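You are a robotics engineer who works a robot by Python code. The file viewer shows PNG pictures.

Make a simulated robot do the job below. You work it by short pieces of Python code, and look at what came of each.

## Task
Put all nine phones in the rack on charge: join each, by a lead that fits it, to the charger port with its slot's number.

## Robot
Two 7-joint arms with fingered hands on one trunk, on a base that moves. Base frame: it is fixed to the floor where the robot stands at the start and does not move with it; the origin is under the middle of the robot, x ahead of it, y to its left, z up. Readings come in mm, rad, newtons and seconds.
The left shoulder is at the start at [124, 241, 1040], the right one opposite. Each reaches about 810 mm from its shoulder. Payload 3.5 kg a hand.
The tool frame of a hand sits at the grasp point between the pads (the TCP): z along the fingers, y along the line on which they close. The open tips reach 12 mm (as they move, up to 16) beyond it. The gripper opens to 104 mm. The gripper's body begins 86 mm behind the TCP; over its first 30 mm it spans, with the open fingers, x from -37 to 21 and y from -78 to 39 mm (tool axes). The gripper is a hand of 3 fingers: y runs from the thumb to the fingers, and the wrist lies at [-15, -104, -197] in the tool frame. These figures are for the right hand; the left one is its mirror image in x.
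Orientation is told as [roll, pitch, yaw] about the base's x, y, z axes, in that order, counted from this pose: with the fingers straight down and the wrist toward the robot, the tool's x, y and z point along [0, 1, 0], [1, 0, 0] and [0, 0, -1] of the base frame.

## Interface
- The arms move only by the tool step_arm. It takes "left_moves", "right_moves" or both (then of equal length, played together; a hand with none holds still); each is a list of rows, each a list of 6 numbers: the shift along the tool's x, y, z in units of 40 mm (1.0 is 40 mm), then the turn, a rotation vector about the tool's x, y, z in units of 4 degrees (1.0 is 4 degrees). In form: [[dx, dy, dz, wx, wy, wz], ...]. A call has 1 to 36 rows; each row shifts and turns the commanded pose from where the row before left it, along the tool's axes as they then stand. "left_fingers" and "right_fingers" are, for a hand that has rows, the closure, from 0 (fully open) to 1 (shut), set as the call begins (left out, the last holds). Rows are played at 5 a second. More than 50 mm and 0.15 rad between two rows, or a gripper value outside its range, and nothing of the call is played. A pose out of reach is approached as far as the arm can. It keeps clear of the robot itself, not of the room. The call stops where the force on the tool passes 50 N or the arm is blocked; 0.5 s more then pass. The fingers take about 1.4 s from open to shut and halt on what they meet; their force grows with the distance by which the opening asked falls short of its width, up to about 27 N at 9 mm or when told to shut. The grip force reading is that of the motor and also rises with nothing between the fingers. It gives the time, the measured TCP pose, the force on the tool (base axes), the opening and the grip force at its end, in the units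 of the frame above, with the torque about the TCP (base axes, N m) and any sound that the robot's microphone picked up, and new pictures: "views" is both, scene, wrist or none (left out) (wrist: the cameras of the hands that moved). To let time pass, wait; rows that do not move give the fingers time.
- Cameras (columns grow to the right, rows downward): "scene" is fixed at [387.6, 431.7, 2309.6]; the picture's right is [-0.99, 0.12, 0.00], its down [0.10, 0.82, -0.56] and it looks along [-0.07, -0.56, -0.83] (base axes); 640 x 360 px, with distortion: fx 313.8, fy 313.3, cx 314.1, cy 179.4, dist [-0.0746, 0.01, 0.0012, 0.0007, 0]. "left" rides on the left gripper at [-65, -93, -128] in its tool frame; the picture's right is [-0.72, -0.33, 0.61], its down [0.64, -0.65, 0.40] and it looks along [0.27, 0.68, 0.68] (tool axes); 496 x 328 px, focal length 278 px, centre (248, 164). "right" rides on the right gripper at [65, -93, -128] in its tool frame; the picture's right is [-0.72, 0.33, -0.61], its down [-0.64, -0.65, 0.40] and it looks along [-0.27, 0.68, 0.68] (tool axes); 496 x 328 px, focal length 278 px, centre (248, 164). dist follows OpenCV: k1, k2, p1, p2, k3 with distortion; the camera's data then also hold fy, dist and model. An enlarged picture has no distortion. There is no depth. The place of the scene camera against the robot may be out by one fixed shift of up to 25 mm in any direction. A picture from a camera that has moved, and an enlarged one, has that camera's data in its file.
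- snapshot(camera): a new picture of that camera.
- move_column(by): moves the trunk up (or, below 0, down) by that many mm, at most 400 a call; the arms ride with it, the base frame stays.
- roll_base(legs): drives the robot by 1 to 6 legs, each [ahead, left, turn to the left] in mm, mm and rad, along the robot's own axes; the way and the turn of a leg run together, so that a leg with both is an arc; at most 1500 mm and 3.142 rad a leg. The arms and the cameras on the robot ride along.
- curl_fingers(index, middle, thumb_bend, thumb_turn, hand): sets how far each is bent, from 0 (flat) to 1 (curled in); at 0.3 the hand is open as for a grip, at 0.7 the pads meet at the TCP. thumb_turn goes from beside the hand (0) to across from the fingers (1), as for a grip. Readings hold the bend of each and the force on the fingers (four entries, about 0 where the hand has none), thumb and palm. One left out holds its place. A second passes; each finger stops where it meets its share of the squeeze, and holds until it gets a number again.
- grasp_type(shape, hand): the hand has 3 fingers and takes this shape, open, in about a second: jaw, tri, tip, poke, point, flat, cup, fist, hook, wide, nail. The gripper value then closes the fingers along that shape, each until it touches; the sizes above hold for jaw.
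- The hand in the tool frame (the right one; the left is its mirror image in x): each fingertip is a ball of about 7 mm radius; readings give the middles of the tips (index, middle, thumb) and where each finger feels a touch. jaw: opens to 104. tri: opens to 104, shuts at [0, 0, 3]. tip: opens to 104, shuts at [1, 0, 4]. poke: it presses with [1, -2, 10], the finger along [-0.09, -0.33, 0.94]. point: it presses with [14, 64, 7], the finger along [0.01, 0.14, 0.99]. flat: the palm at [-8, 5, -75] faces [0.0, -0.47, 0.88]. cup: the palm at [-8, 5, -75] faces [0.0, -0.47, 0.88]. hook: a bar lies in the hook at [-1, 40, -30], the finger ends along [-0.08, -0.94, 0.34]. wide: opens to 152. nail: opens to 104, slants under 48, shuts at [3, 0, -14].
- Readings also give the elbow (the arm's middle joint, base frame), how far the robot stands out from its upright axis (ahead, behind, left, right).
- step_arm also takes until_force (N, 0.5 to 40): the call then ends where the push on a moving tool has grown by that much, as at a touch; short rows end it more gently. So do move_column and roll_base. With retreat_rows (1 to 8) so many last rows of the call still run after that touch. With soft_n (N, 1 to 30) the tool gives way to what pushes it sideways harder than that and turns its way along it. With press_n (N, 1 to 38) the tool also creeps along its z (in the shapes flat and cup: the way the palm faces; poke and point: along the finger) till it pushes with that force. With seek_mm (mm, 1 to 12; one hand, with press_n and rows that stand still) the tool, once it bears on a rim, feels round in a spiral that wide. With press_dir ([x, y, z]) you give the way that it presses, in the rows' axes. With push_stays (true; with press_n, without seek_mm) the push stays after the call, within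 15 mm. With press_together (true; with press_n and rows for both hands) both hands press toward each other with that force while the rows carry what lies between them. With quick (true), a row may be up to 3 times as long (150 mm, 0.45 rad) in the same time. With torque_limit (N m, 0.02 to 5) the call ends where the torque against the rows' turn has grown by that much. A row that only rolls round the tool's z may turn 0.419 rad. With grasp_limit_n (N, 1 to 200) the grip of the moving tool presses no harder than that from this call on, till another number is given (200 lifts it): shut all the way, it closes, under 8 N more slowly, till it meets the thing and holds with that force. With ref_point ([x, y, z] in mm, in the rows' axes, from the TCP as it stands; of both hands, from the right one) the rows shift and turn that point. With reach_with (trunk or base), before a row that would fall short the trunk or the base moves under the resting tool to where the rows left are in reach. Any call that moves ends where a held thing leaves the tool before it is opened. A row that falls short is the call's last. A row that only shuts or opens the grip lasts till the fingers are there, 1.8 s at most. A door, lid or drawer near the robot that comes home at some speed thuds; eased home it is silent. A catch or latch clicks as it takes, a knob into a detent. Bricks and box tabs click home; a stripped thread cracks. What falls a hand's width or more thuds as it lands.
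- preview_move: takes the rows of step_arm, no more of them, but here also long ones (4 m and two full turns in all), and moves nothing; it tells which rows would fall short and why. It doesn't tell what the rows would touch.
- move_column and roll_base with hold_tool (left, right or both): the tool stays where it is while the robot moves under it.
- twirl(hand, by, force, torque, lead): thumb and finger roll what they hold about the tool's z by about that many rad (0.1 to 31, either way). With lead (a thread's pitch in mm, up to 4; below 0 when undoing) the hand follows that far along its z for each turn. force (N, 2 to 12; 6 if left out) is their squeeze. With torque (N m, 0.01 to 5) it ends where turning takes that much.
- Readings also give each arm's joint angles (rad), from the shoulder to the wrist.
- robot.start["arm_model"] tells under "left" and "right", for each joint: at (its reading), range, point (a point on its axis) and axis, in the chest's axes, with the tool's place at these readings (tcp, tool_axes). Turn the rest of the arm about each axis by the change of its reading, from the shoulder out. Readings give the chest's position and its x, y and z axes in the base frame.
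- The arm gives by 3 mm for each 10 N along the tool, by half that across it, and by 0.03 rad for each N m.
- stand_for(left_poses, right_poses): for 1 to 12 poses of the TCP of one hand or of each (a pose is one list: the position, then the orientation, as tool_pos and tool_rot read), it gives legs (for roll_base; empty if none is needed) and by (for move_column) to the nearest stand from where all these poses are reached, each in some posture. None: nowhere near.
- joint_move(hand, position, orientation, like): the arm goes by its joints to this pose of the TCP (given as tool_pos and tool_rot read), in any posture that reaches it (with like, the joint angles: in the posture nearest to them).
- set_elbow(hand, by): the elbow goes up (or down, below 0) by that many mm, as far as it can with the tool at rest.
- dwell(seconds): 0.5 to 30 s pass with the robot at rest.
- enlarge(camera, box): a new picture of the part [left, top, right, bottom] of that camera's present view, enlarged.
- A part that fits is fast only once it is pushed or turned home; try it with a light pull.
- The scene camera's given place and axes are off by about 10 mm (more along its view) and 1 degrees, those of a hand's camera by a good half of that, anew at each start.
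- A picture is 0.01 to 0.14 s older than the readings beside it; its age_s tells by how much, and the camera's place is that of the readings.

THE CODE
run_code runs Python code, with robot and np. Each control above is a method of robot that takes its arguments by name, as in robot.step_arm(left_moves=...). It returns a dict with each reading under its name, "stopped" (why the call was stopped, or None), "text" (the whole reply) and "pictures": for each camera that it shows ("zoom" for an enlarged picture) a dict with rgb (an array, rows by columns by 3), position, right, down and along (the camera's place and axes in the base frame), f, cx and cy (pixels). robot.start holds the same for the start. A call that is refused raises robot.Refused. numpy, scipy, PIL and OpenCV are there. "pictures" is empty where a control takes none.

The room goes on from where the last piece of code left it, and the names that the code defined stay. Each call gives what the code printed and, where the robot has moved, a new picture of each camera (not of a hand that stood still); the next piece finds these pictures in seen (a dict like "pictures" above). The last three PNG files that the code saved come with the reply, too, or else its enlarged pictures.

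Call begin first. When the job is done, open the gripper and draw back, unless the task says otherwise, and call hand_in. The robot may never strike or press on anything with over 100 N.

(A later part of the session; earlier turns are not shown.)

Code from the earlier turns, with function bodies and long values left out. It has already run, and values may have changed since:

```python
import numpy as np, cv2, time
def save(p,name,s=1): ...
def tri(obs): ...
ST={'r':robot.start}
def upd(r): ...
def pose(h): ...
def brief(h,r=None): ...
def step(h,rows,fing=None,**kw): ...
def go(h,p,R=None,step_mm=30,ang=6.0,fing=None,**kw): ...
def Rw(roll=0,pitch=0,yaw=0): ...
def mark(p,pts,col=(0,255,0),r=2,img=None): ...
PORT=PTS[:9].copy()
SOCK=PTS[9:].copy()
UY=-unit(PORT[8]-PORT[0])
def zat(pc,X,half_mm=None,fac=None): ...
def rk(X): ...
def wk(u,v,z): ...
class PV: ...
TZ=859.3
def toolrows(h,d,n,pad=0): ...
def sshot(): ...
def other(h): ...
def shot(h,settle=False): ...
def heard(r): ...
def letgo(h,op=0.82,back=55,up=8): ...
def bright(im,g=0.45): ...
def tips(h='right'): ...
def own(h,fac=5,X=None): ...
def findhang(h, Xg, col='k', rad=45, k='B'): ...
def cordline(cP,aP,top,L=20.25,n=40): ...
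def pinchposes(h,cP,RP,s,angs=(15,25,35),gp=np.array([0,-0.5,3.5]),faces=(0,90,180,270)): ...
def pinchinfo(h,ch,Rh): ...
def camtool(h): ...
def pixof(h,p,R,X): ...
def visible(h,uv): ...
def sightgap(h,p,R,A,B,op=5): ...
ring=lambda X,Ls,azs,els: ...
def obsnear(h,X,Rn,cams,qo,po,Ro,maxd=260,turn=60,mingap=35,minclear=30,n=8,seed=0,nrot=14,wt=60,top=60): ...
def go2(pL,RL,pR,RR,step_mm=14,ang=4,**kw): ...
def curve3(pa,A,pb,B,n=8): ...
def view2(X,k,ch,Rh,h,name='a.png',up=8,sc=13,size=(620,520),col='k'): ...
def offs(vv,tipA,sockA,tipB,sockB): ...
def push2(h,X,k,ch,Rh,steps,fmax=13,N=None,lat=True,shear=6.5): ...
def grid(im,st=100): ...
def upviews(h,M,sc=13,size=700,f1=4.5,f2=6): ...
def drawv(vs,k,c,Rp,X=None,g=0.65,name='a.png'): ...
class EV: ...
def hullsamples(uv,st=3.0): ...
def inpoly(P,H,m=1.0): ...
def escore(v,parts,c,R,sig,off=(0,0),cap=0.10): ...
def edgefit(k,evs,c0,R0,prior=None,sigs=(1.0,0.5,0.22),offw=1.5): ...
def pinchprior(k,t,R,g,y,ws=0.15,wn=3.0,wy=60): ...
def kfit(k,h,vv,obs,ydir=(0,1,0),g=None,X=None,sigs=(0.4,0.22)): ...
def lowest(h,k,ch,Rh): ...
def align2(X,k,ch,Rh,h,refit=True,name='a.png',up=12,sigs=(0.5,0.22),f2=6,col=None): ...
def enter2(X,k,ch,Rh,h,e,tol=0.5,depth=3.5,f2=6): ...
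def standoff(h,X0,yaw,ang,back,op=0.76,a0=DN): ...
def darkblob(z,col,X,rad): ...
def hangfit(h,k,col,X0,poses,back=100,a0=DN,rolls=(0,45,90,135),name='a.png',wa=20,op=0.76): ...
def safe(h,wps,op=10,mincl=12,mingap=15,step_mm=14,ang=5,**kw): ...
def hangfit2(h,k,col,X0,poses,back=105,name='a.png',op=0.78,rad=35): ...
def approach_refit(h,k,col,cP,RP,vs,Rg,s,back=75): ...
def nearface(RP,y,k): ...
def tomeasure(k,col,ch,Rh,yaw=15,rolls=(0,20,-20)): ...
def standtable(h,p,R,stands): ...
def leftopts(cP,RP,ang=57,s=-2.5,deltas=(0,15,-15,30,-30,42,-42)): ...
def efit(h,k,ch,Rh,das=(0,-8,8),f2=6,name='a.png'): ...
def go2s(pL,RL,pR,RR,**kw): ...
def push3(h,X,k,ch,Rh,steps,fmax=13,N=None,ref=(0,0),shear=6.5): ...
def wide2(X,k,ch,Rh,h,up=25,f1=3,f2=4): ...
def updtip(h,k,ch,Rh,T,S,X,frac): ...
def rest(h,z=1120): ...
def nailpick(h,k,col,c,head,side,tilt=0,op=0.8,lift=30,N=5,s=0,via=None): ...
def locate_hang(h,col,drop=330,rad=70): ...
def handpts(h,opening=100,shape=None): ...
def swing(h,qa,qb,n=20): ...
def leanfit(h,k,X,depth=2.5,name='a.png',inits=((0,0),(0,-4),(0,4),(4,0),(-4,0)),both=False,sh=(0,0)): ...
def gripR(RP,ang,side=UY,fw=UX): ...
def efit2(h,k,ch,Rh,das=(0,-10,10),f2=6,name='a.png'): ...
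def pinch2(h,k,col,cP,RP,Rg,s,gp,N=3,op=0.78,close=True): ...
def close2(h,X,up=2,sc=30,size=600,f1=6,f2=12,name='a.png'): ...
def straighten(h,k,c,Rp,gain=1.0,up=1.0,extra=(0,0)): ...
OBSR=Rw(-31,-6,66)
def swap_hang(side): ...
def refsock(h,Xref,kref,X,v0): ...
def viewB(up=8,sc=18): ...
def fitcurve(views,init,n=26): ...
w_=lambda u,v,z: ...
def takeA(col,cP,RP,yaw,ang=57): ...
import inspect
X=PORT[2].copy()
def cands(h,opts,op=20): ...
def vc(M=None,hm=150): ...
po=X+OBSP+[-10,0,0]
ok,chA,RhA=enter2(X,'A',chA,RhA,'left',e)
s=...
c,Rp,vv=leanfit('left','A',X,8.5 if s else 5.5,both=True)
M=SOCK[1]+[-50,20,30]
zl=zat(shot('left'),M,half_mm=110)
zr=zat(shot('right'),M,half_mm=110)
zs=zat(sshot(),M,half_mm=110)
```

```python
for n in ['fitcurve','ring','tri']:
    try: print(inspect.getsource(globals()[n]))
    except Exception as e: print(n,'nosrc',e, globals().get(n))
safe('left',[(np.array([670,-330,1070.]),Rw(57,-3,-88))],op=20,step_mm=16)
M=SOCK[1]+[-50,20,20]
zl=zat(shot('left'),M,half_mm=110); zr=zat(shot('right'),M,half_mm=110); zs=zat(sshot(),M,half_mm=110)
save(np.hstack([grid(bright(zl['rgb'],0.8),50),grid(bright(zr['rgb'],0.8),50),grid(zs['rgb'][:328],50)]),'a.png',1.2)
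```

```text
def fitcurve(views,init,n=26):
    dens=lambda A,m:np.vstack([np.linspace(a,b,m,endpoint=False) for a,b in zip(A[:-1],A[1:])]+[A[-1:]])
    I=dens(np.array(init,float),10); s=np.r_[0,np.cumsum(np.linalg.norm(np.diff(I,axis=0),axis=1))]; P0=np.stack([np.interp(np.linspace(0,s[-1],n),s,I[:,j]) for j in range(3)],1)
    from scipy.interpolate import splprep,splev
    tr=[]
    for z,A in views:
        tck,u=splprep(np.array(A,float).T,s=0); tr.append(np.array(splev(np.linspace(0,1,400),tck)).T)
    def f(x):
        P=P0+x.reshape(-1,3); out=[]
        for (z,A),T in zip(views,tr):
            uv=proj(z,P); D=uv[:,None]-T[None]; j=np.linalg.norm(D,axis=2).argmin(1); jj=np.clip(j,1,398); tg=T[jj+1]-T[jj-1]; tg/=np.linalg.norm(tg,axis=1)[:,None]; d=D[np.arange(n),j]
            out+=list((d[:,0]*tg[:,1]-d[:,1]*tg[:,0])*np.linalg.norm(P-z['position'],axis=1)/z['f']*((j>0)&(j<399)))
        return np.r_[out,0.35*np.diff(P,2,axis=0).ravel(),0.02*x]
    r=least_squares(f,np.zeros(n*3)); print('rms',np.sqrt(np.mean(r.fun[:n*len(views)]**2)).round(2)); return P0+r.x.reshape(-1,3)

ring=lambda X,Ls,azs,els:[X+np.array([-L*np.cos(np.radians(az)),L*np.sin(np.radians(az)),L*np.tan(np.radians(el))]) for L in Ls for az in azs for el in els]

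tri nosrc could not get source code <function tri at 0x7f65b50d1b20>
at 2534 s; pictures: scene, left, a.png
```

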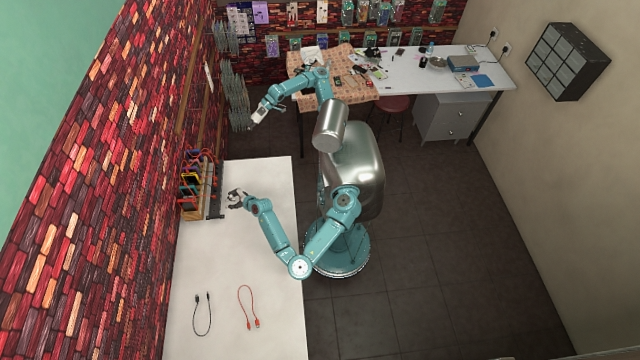

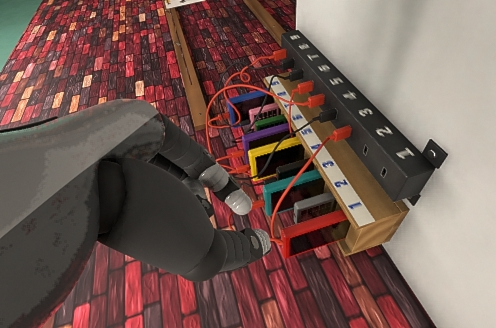

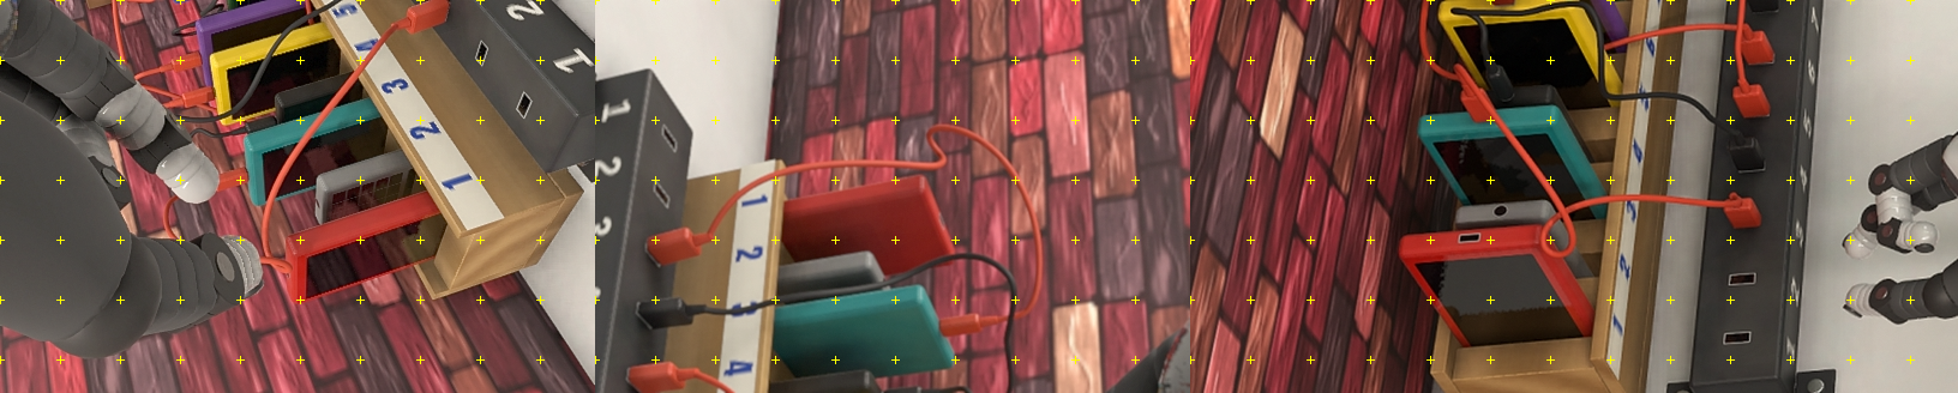

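```python
cv=lambda A,x0:[((u-x0)/1.2,v/1.2) for u,v in A]
R1=cv([(708,232),(735,185),(780,167),(860,162),(925,164),(943,158),(930,137),(945,126),(985,140),(1020,180),(1037,235),(1033,295),(1005,322)],595)
S1=cv([(1730,203),(1690,202),(1640,199),(1590,201),(1562,211),(1546,235),(1556,254),(1572,240),(1560,208),(1530,160),(1490,105),(1467,72)],1190)
L1=cv([(392,33),(350,85),(300,150),(272,205),(266,250)],0)
print(tri([(zr,R1[7]),(zs,S1[6])]))
init=[PORT[2]+[0,0,40],PORT[2]+[10,25,60],[830,-425,1010],[845,-410,1035],[840,-392,1040],[835,-405,1060],[860,-440,1085],[883,-472,1080],SOCK[2]+[0,0,40]]
C3=fitcurve([(zr,R1),(zs,S1),(zl,L1)],init,n=26)
print(np.array([np.r_[rk(p)[:2]-rk(SOCK[1])[:2],p[2]] for p in C3]).round()); print('len',np.linalg.norm(np.diff(C3,axis=0),axis=1).sum())
save(np.hstack([mark(zl,C3),mark(zr,C3),mark(zs,C3)[:328]]),'a.png',1.2)
```

```text
(array([ 835.92, -376.15, 1037.99]), array([0.43, 0.43]))
rms 0.75
[[-105.    2.  980.]
 [-102.    3.  985.]
 [ -99.    5.  989.]
 [ -96.    7.  993.]
 [ -93.    9.  997.]
 [ -89.   11. 1001.]
 [ -85.   13. 1006.]
 [ -81.   15. 1010.]
 [ -76.   17. 1016.]
 [ -70.   21. 1021.]
 [ -64.   25. 1026.]
 [ -58.   29. 1031.]
 [ -52.   35. 1033.]
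 [ -48.   38. 1035.]
 [ -50.   42. 1040.]
 [ -56.   48. 1052.]
 [ -57.   47. 1057.]
 [ -57.   45. 1058.]
 [ -57.   45. 1058.]
 [ -58.   47. 1056.]
 [ -59.   49. 1053.]
 [ -61.   51. 1048.]
 [ -60.   50. 1042.]
 [ -56.   42. 1036.]
 [ -52.   36. 1034.]
 [ -52.   35. 1033.]]
len 154.99888456230084
at 2534 s; pictures: a.png
```

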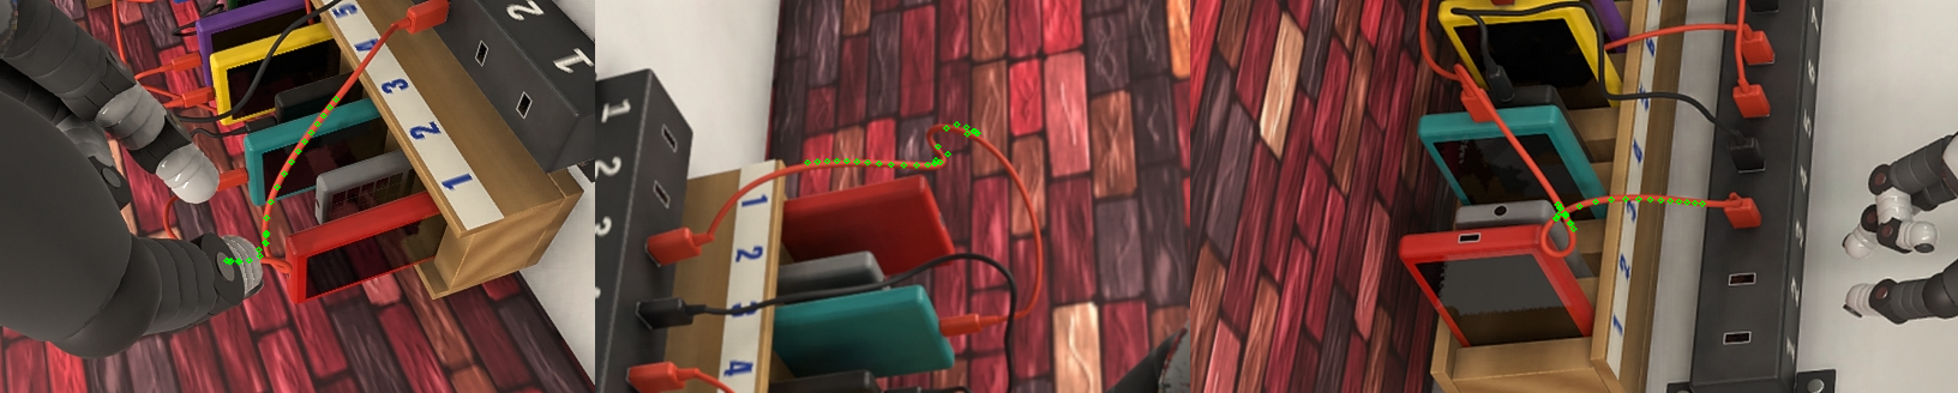

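```python
S1_=rk(SOCK[1]); w1=lambda u,v,z: wk(S1_[0]+u,S1_[1]+v,z)
Rc=Rw(60,-3,-88); Pc=w1(-78,16,1014); pc_=Pc+Rc[:,2]*15
safe('left',[(pc_-Rc[:,2]*70,Rc)],op=40,step_mm=16,fing=0.62)
r=go('left',pc_,Rc,6,until_force=2); brief('left'); print(tips('left'))
zr=zat(shot('right'),Pc,half_mm=90); save(np.hstack([bright(own('left',2)['rgb'],0.8),bright(zr['rgb'],0.8),zat(sshot(),Pc,half_mm=90)['rgb'][:328]]),'a.png',1.2)
```

```text
left t 2539.8 pos [ 821.3 -420.4 1008.4] rpy [ 60.   -2.6 -88. ] F [ 0.3 -0.1  0. ] w 38.7 gf 0.1 stop None
([[-0.3, 26.1, 3.9], [9.7, -3.9, -46.0], [-0.1, -28.6, 2.7]], 38.7, [0.0, 0.0, 0.0, 0.1, 0.0, 0.0], [[-1.0, 6.1, 4.2], None, [-2.3, -1.9, 2.7]])
at 2540 s; pictures: scene, left, a.png
```

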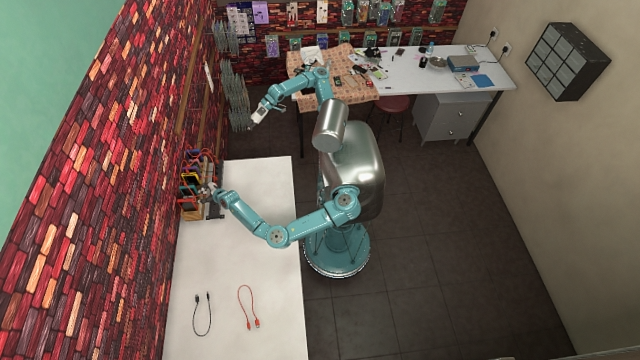

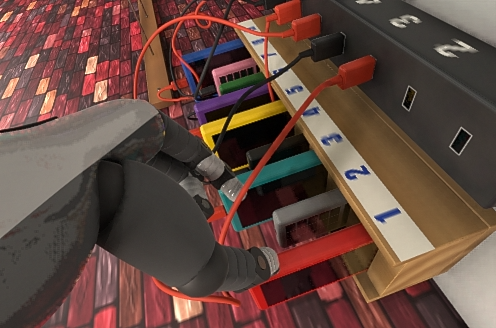

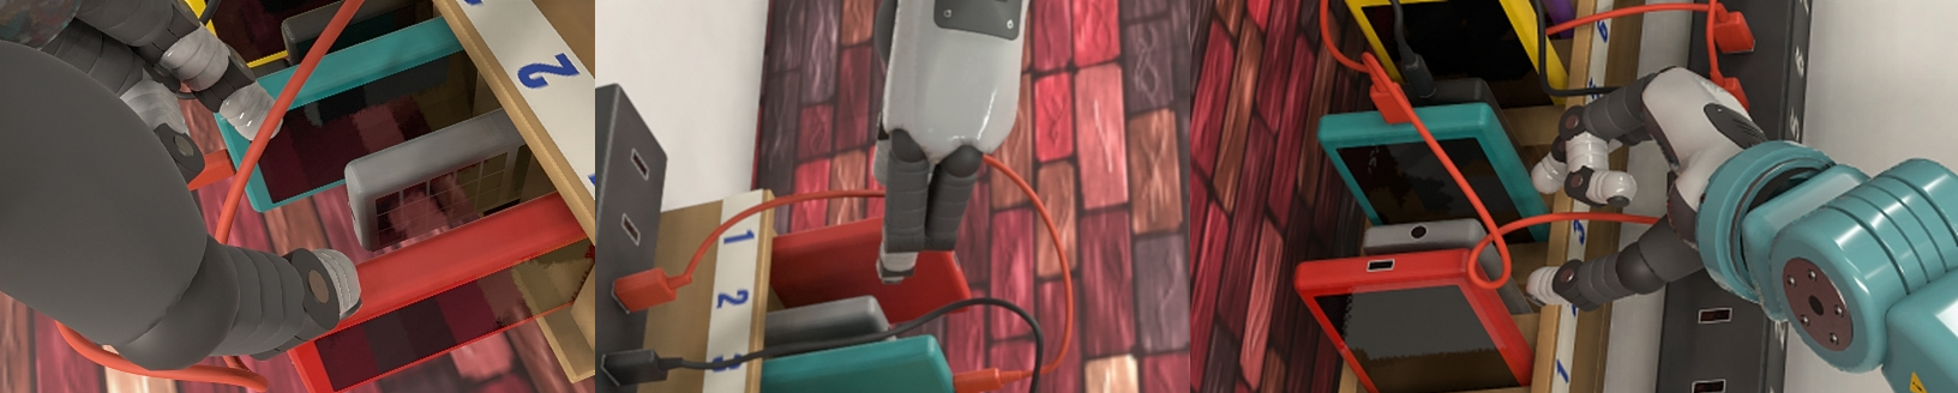

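```python
r=step('left',[[0.0]*6]*5,1.0,grasp_limit_n=3); print(tips('left'))
ims=[]
for P in [w1(-98,2,1036),w1(-110,-38,1046)]:
    r=go('left',P+Rc[:,2]*10,Rc,5,until_force=2); brief('left')
    ims.append(np.hstack([bright(own('left',1.6)['rgb'],0.8),bright(zat(shot('right'),w1(-70,-30,1030),half_mm=110)['rgb'],0.8),zat(sshot(),w1(-70,-30,1030),half_mm=110)['rgb'][:328]]))
    if r['stopped']: break
save(np.vstack(ims),'a.png',1.2)
```

```text
([[-2.3, 4.6, 4.1], [9.2, -4.2, -52.3], [0.4, -5.6, 4.0]], 0.0, [0.1, 0.0, 0.0, 0.1, 0.0, 0.0], [[-1.0, 6.1, 4.2], None, [-2.3, -1.9, 2.7]])
left t 2544.8 pos [ 797.1 -435.3 1030. ] rpy [ 60.   -3.2 -88. ] F [-0.6  0.   0.1] w 0.0 gf 2.7 stop None
left t 2547.0 pos [ 782.4 -474.1 1039.1] rpy [ 60.   -3.2 -88. ] F [ 0.1  0.3 -0.8] w 0.0 gf 3.2 stop None
at 2548 s; pictures: scene, left, a.png
```

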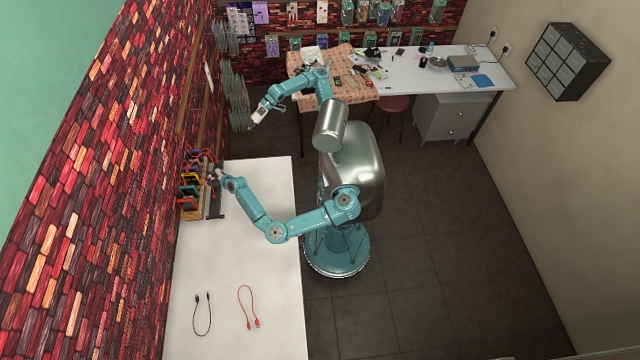

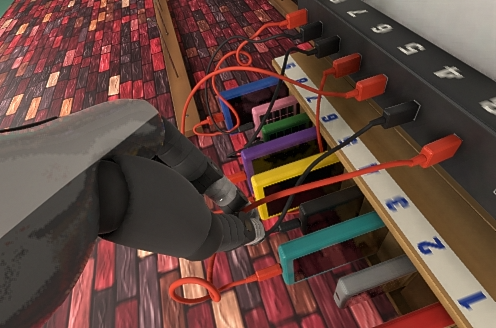

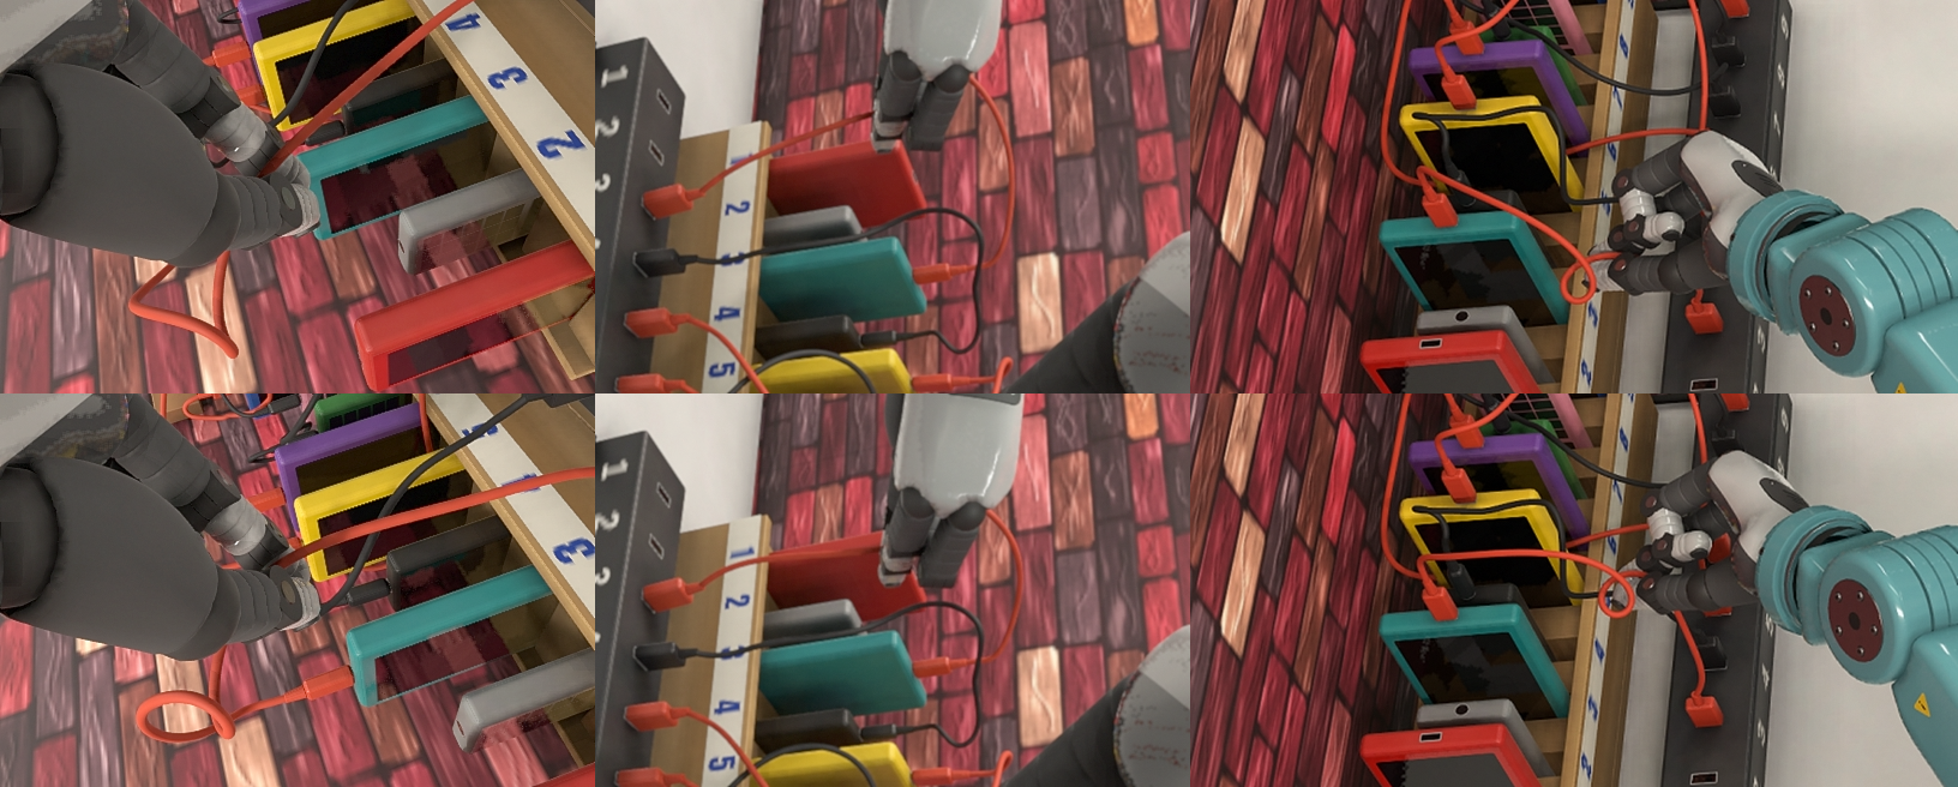

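```python
def v3(M,hm=110,h='left'):
    return np.hstack([bright(own(h,1.6)['rgb'],0.8),bright(zat(shot(other(h)),M,half_mm=hm)['rgb'],0.8),zat(sshot(),M,half_mm=hm)['rgb'][:328]])
ims=[]
for P in [w1(-104,-85,1042),w1(-88,-120,1030)]:
    r=go('left',P+Rc[:,2]*10,Rc,5,until_force=2); brief('left')
    ims.append(v3(w1(-70,-70,1030)))
    if r['stopped']: break
save(np.vstack(ims),'a.png',1.2)
```

```text
left t 2552.7 pos [ 789.7 -520.5 1039.1] rpy [ 60.2  -2.6 -88.1] F [ 0.   0.7 -0.1] w 0.0 gf 2.7 stop None
left t 2556.3 pos [ 803.7 -557.3 1024.7] rpy [ 60.1  -3.2 -88. ] F [ 0.2  0.2 -1. ] w 0.0 gf 2.2 stop None
at 2558 s; pictures: scene, left, a.png
```

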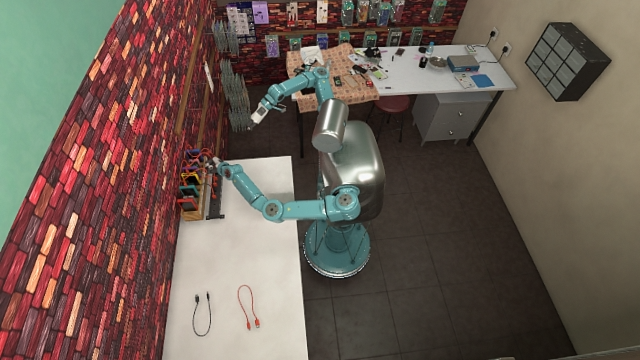

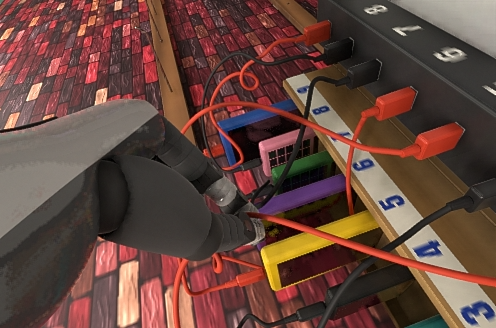

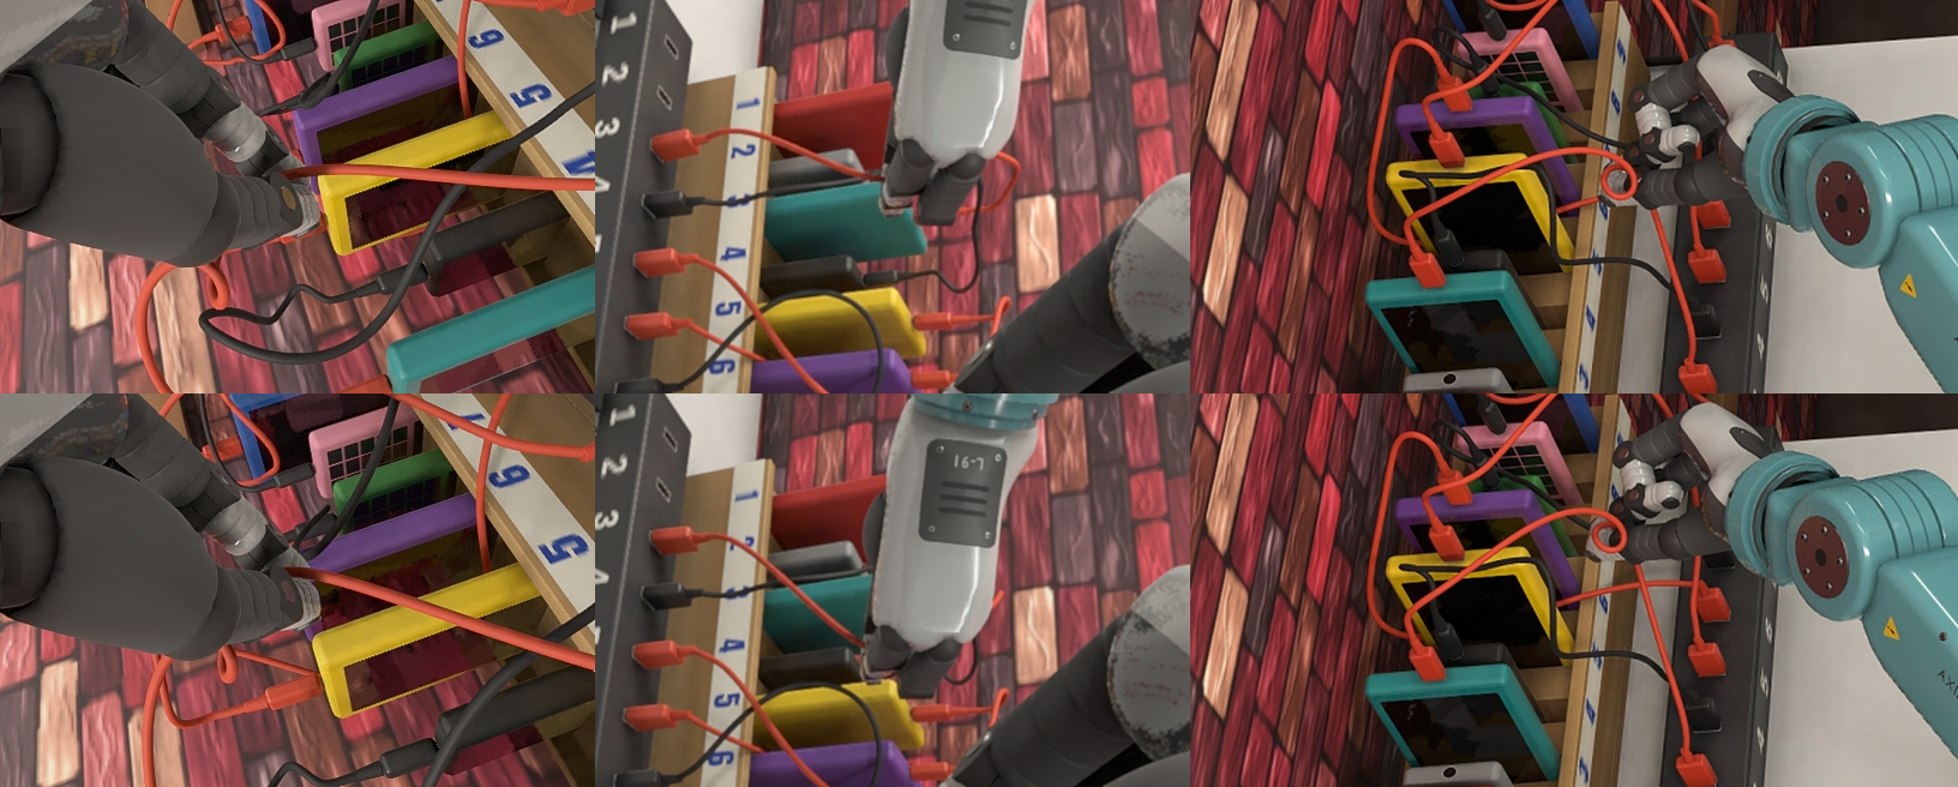

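```python
t,R=pose('left'); r=go('left',t+[4,-14,-3],None,5,fing=0.68,until_force=2); r=step('left',[[0.0]*6]*3); brief('left')
i1=v3(w1(-70,-70,1030))
t,R=pose('left'); r=go('left',t-R[:,2]*60,None,6,until_force=2); brief('left'); upd(robot.dwell(seconds=1))
save(np.vstack([i1,v3(w1(-70,-70,1030))]),'a.png',1.2)
```

```text
left t 2561.5 pos [ 808.  -570.1 1020.7] rpy [ 60.   -3.2 -87.9] F [-0.6  0.   0.5] w 33.3 gf 0.1 stop None
STOPPED stopped in row 9 (left hand): the force on the tool changed by as much as was asked; the commanded pose now lies on the row's line, as far along as the tool got
left t 2564.1 pos [ 770.2 -572.4 1042.7] rpy [ 60.   -3.2 -87.9] F [ 0.2  0.3 -0.8] w 31.7 gf 0.1 stop stopped in row 9 (left hand): the force on the tool changed by as much as was asked; the commanded pose now lies on the row's line, as far along as the tool got
at 2565 s; pictures: scene, left, a.png
```

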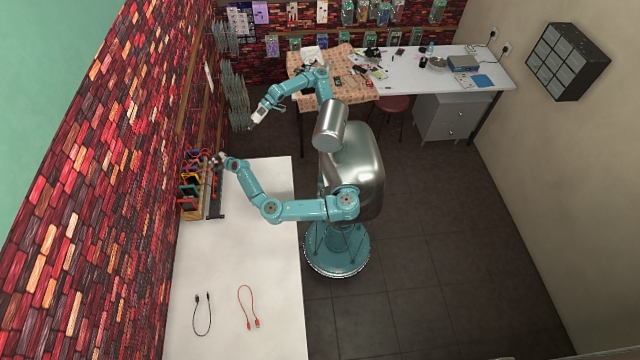

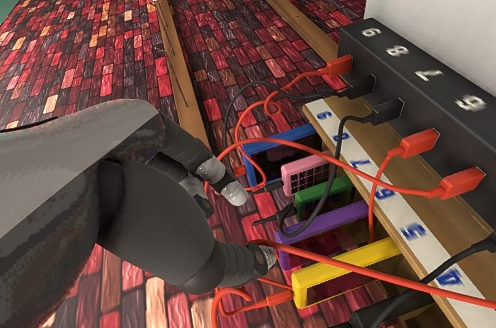

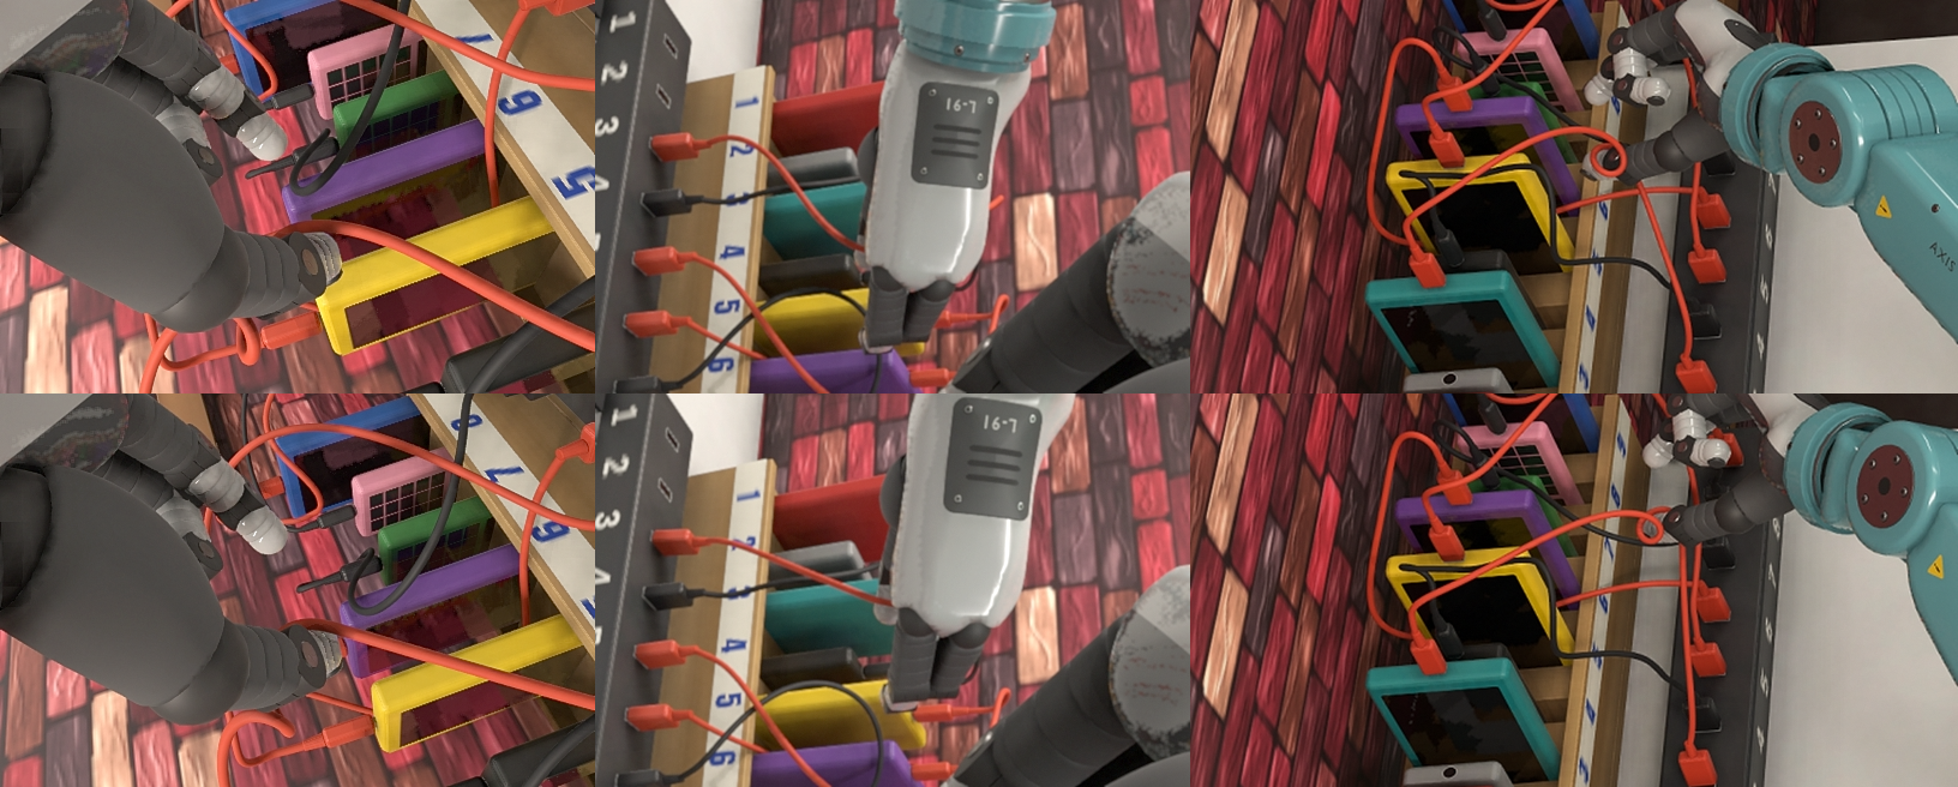

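```python
t,R=pose('left'); r=go('left',t+R[:,2]*38,None,6,until_force=2); brief('left')
t,R=pose('left'); r=go('left',t+UY*32,None,5,until_force=2); brief('left')
save(v3(w1(-70,-70,1030)),'a.png',1.2)
```

```text
left t 2567.2 pos [ 804.5 -571.5 1024.8] rpy [ 60.1  -3.  -88.1] F [ 0.2 -0.7 -0.9] w 30.6 gf 0.1 stop None
left t 2569.0 pos [ 803.6 -539.7 1024.2] rpy [ 60.   -3.2 -88. ] F [-0.1  0.   0.5] w 30.6 gf 0.1 stop None
at 2569 s; pictures: scene, left, a.png
```

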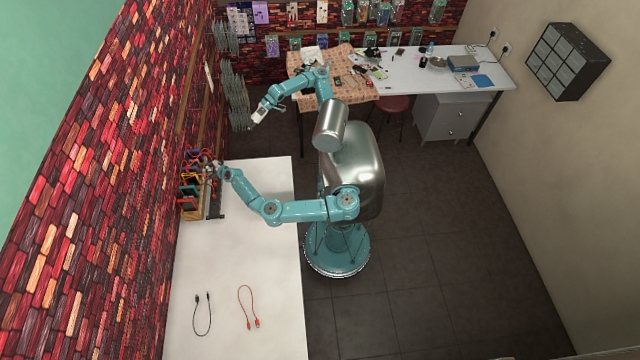

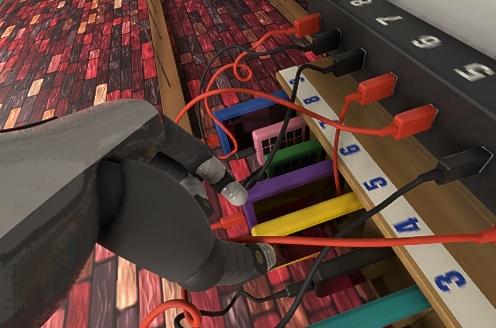

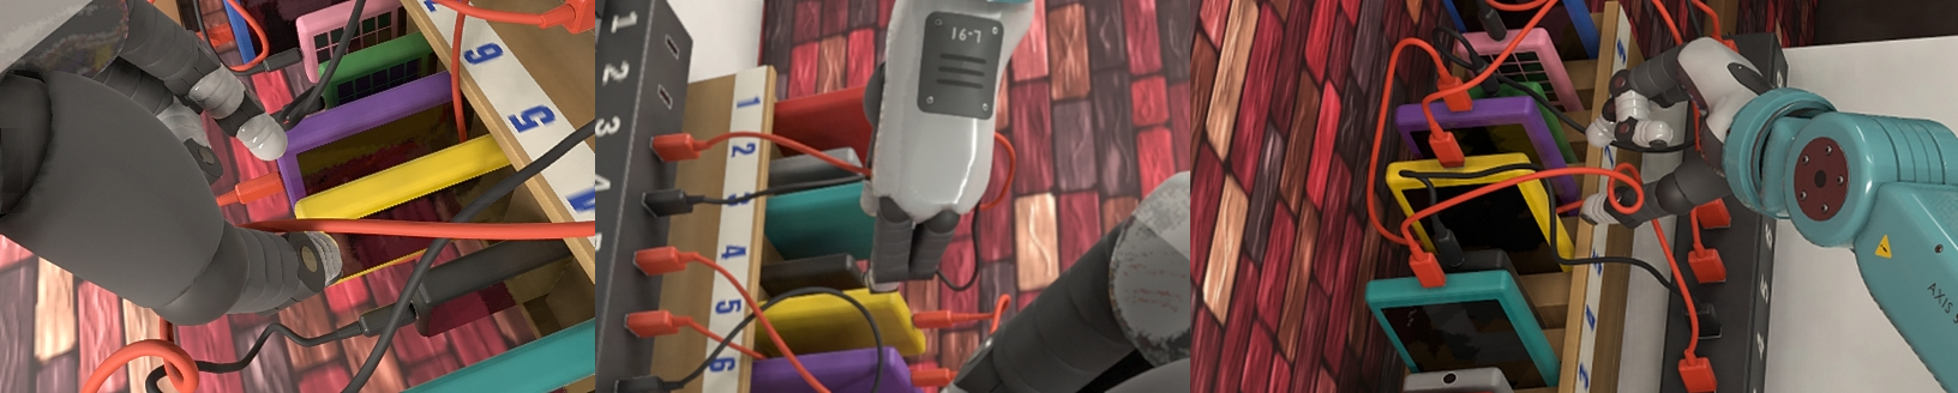

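```python
ims=[]
for i in range(2):
    t,R=pose('left'); r=go('left',t+UY*25+[-3,0,2],None,5,until_force=2); brief('left'); ims.append(v3(w1(-70,-50,1030)))
save(np.vstack(ims),'a.png',1.2)
```

```text
left t 2570.7 pos [ 801.3 -512.7 1026.8] rpy [ 60.   -3.2 -88. ] F [-1.   0.1 -1.2] w 30.6 gf 0.0 stop None
left t 2572.4 pos [ 799.5 -488.5 1028.5] rpy [ 60.   -3.2 -88. ] F [-0.4 -0.8 -0.4] w 30.6 gf 0.0 stop None
at 2572 s; pictures: scene, left, a.png
```

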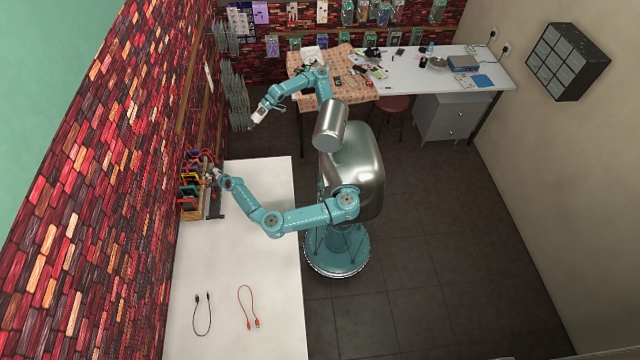

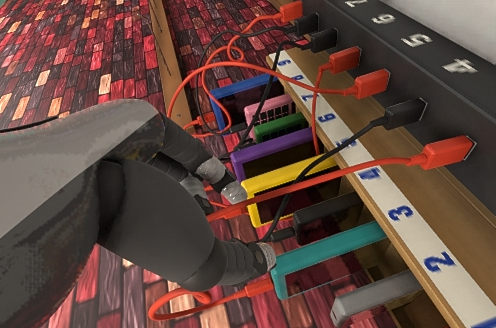

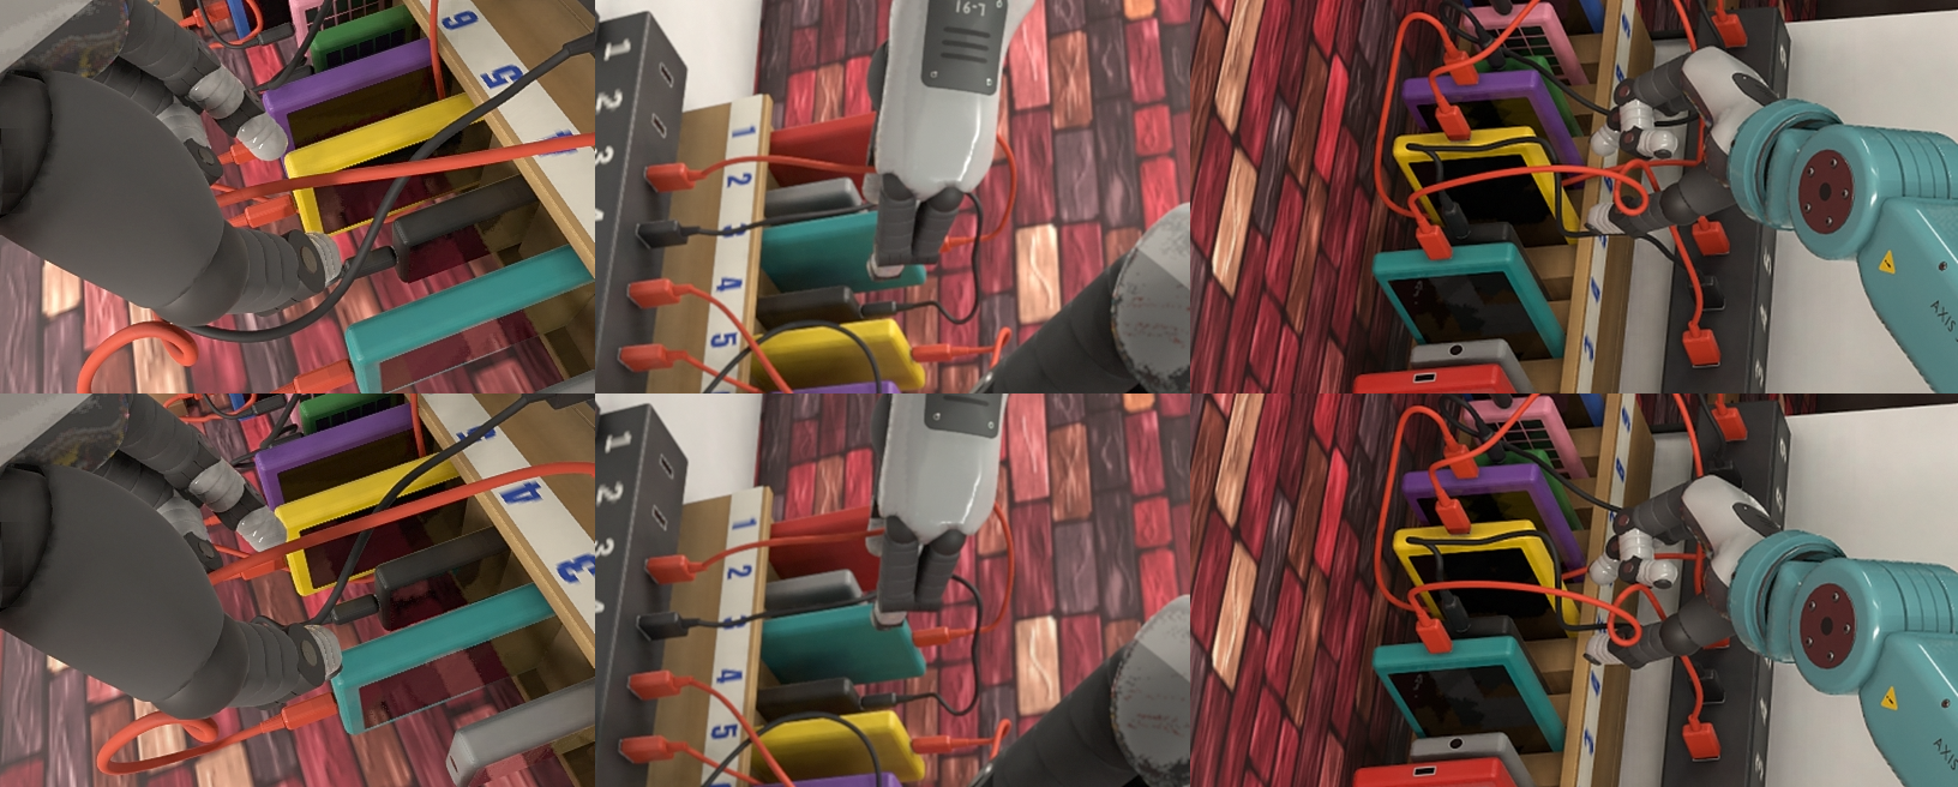

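```python
t,R=pose('left'); r=go('left',t-UY*14,None,5,fing=0.6,until_force=2)
t,R=pose('left'); r=go('left',t-R[:,2]*75,None,6,until_force=2); brief('left'); upd(robot.dwell(seconds=1.5))
save(v3(w1(-70,-50,1030)),'a.png',1.2)
```

```text
left t 2577.0 pos [ 734.6 -503.3 1065.2] rpy [ 60.   -3.2 -88. ] F [-0.7  0.1 -0.5] w 39.2 gf 0.1 stop None
at 2578 s; pictures: scene, left, a.png
```

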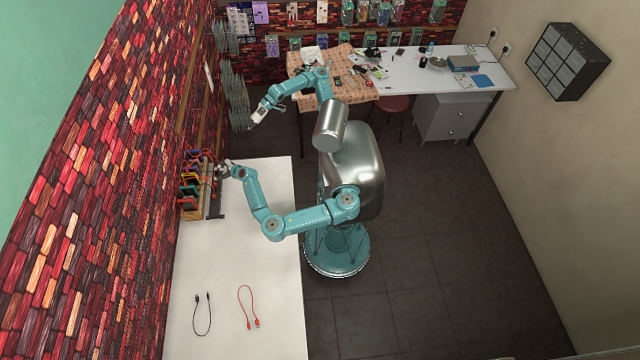

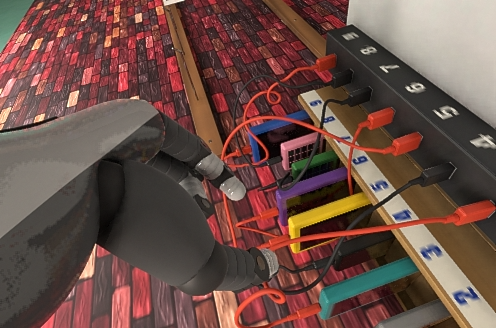

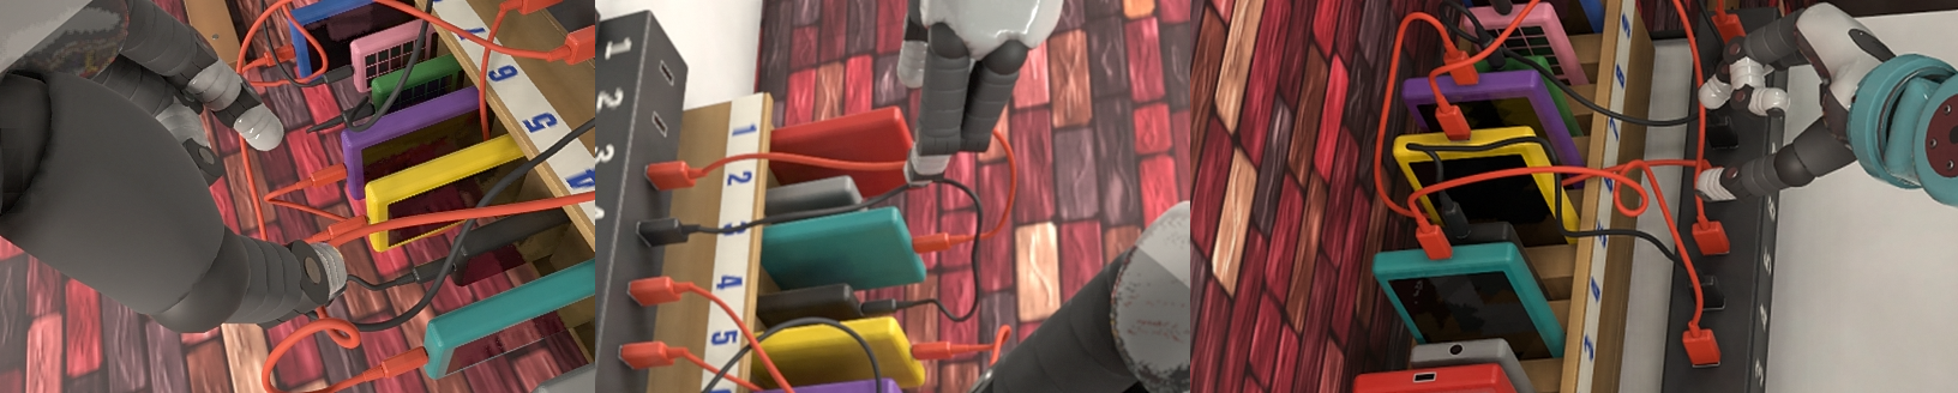

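```python
safe('left',[(np.array([640,-420,1110.]),Rw(50,0,-80))],op=30,step_mm=20); rest('left'); rest('right'); brief('left'); brief('right')
zs=zat(sshot(),np.array([720,90,TZ]),half_mm=190); save(grid(zs['rgb']),'a.png',2)
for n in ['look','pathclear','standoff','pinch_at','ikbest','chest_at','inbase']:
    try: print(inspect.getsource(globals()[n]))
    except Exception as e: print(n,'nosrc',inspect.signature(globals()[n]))
```

```text
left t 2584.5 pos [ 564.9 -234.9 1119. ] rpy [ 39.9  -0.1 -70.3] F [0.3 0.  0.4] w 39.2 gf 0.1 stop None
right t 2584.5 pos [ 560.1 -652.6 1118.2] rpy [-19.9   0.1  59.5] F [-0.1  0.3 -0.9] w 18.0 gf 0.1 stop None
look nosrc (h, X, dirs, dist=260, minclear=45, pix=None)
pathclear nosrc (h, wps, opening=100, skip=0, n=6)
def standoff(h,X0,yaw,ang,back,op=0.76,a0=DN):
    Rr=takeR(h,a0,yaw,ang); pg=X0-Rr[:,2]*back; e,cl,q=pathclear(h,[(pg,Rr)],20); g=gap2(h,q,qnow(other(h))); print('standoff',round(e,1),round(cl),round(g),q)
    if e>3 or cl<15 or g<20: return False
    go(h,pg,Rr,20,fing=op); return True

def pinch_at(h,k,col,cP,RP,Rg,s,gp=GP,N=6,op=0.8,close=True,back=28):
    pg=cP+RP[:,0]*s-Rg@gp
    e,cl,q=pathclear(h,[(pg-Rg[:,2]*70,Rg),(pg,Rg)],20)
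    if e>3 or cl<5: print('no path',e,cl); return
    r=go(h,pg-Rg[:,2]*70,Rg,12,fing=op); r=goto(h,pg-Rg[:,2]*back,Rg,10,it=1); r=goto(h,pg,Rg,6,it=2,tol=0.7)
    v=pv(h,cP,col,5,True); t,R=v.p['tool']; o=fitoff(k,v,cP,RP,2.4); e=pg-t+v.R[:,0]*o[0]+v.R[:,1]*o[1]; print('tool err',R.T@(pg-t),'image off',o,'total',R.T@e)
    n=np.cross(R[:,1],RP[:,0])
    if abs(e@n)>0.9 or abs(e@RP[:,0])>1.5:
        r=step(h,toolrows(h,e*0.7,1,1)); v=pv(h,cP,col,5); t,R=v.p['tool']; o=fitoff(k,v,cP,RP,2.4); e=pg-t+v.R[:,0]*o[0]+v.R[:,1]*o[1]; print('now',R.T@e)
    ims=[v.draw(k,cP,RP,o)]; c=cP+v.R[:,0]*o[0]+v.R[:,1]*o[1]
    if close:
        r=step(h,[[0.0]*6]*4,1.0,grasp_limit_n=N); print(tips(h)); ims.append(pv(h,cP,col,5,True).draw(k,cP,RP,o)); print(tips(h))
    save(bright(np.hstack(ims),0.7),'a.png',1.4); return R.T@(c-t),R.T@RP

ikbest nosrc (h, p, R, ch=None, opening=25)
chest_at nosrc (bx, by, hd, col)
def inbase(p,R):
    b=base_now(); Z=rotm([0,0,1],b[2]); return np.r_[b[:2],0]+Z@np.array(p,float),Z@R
at 2584 s; pictures: scene, right, left, a.png
```

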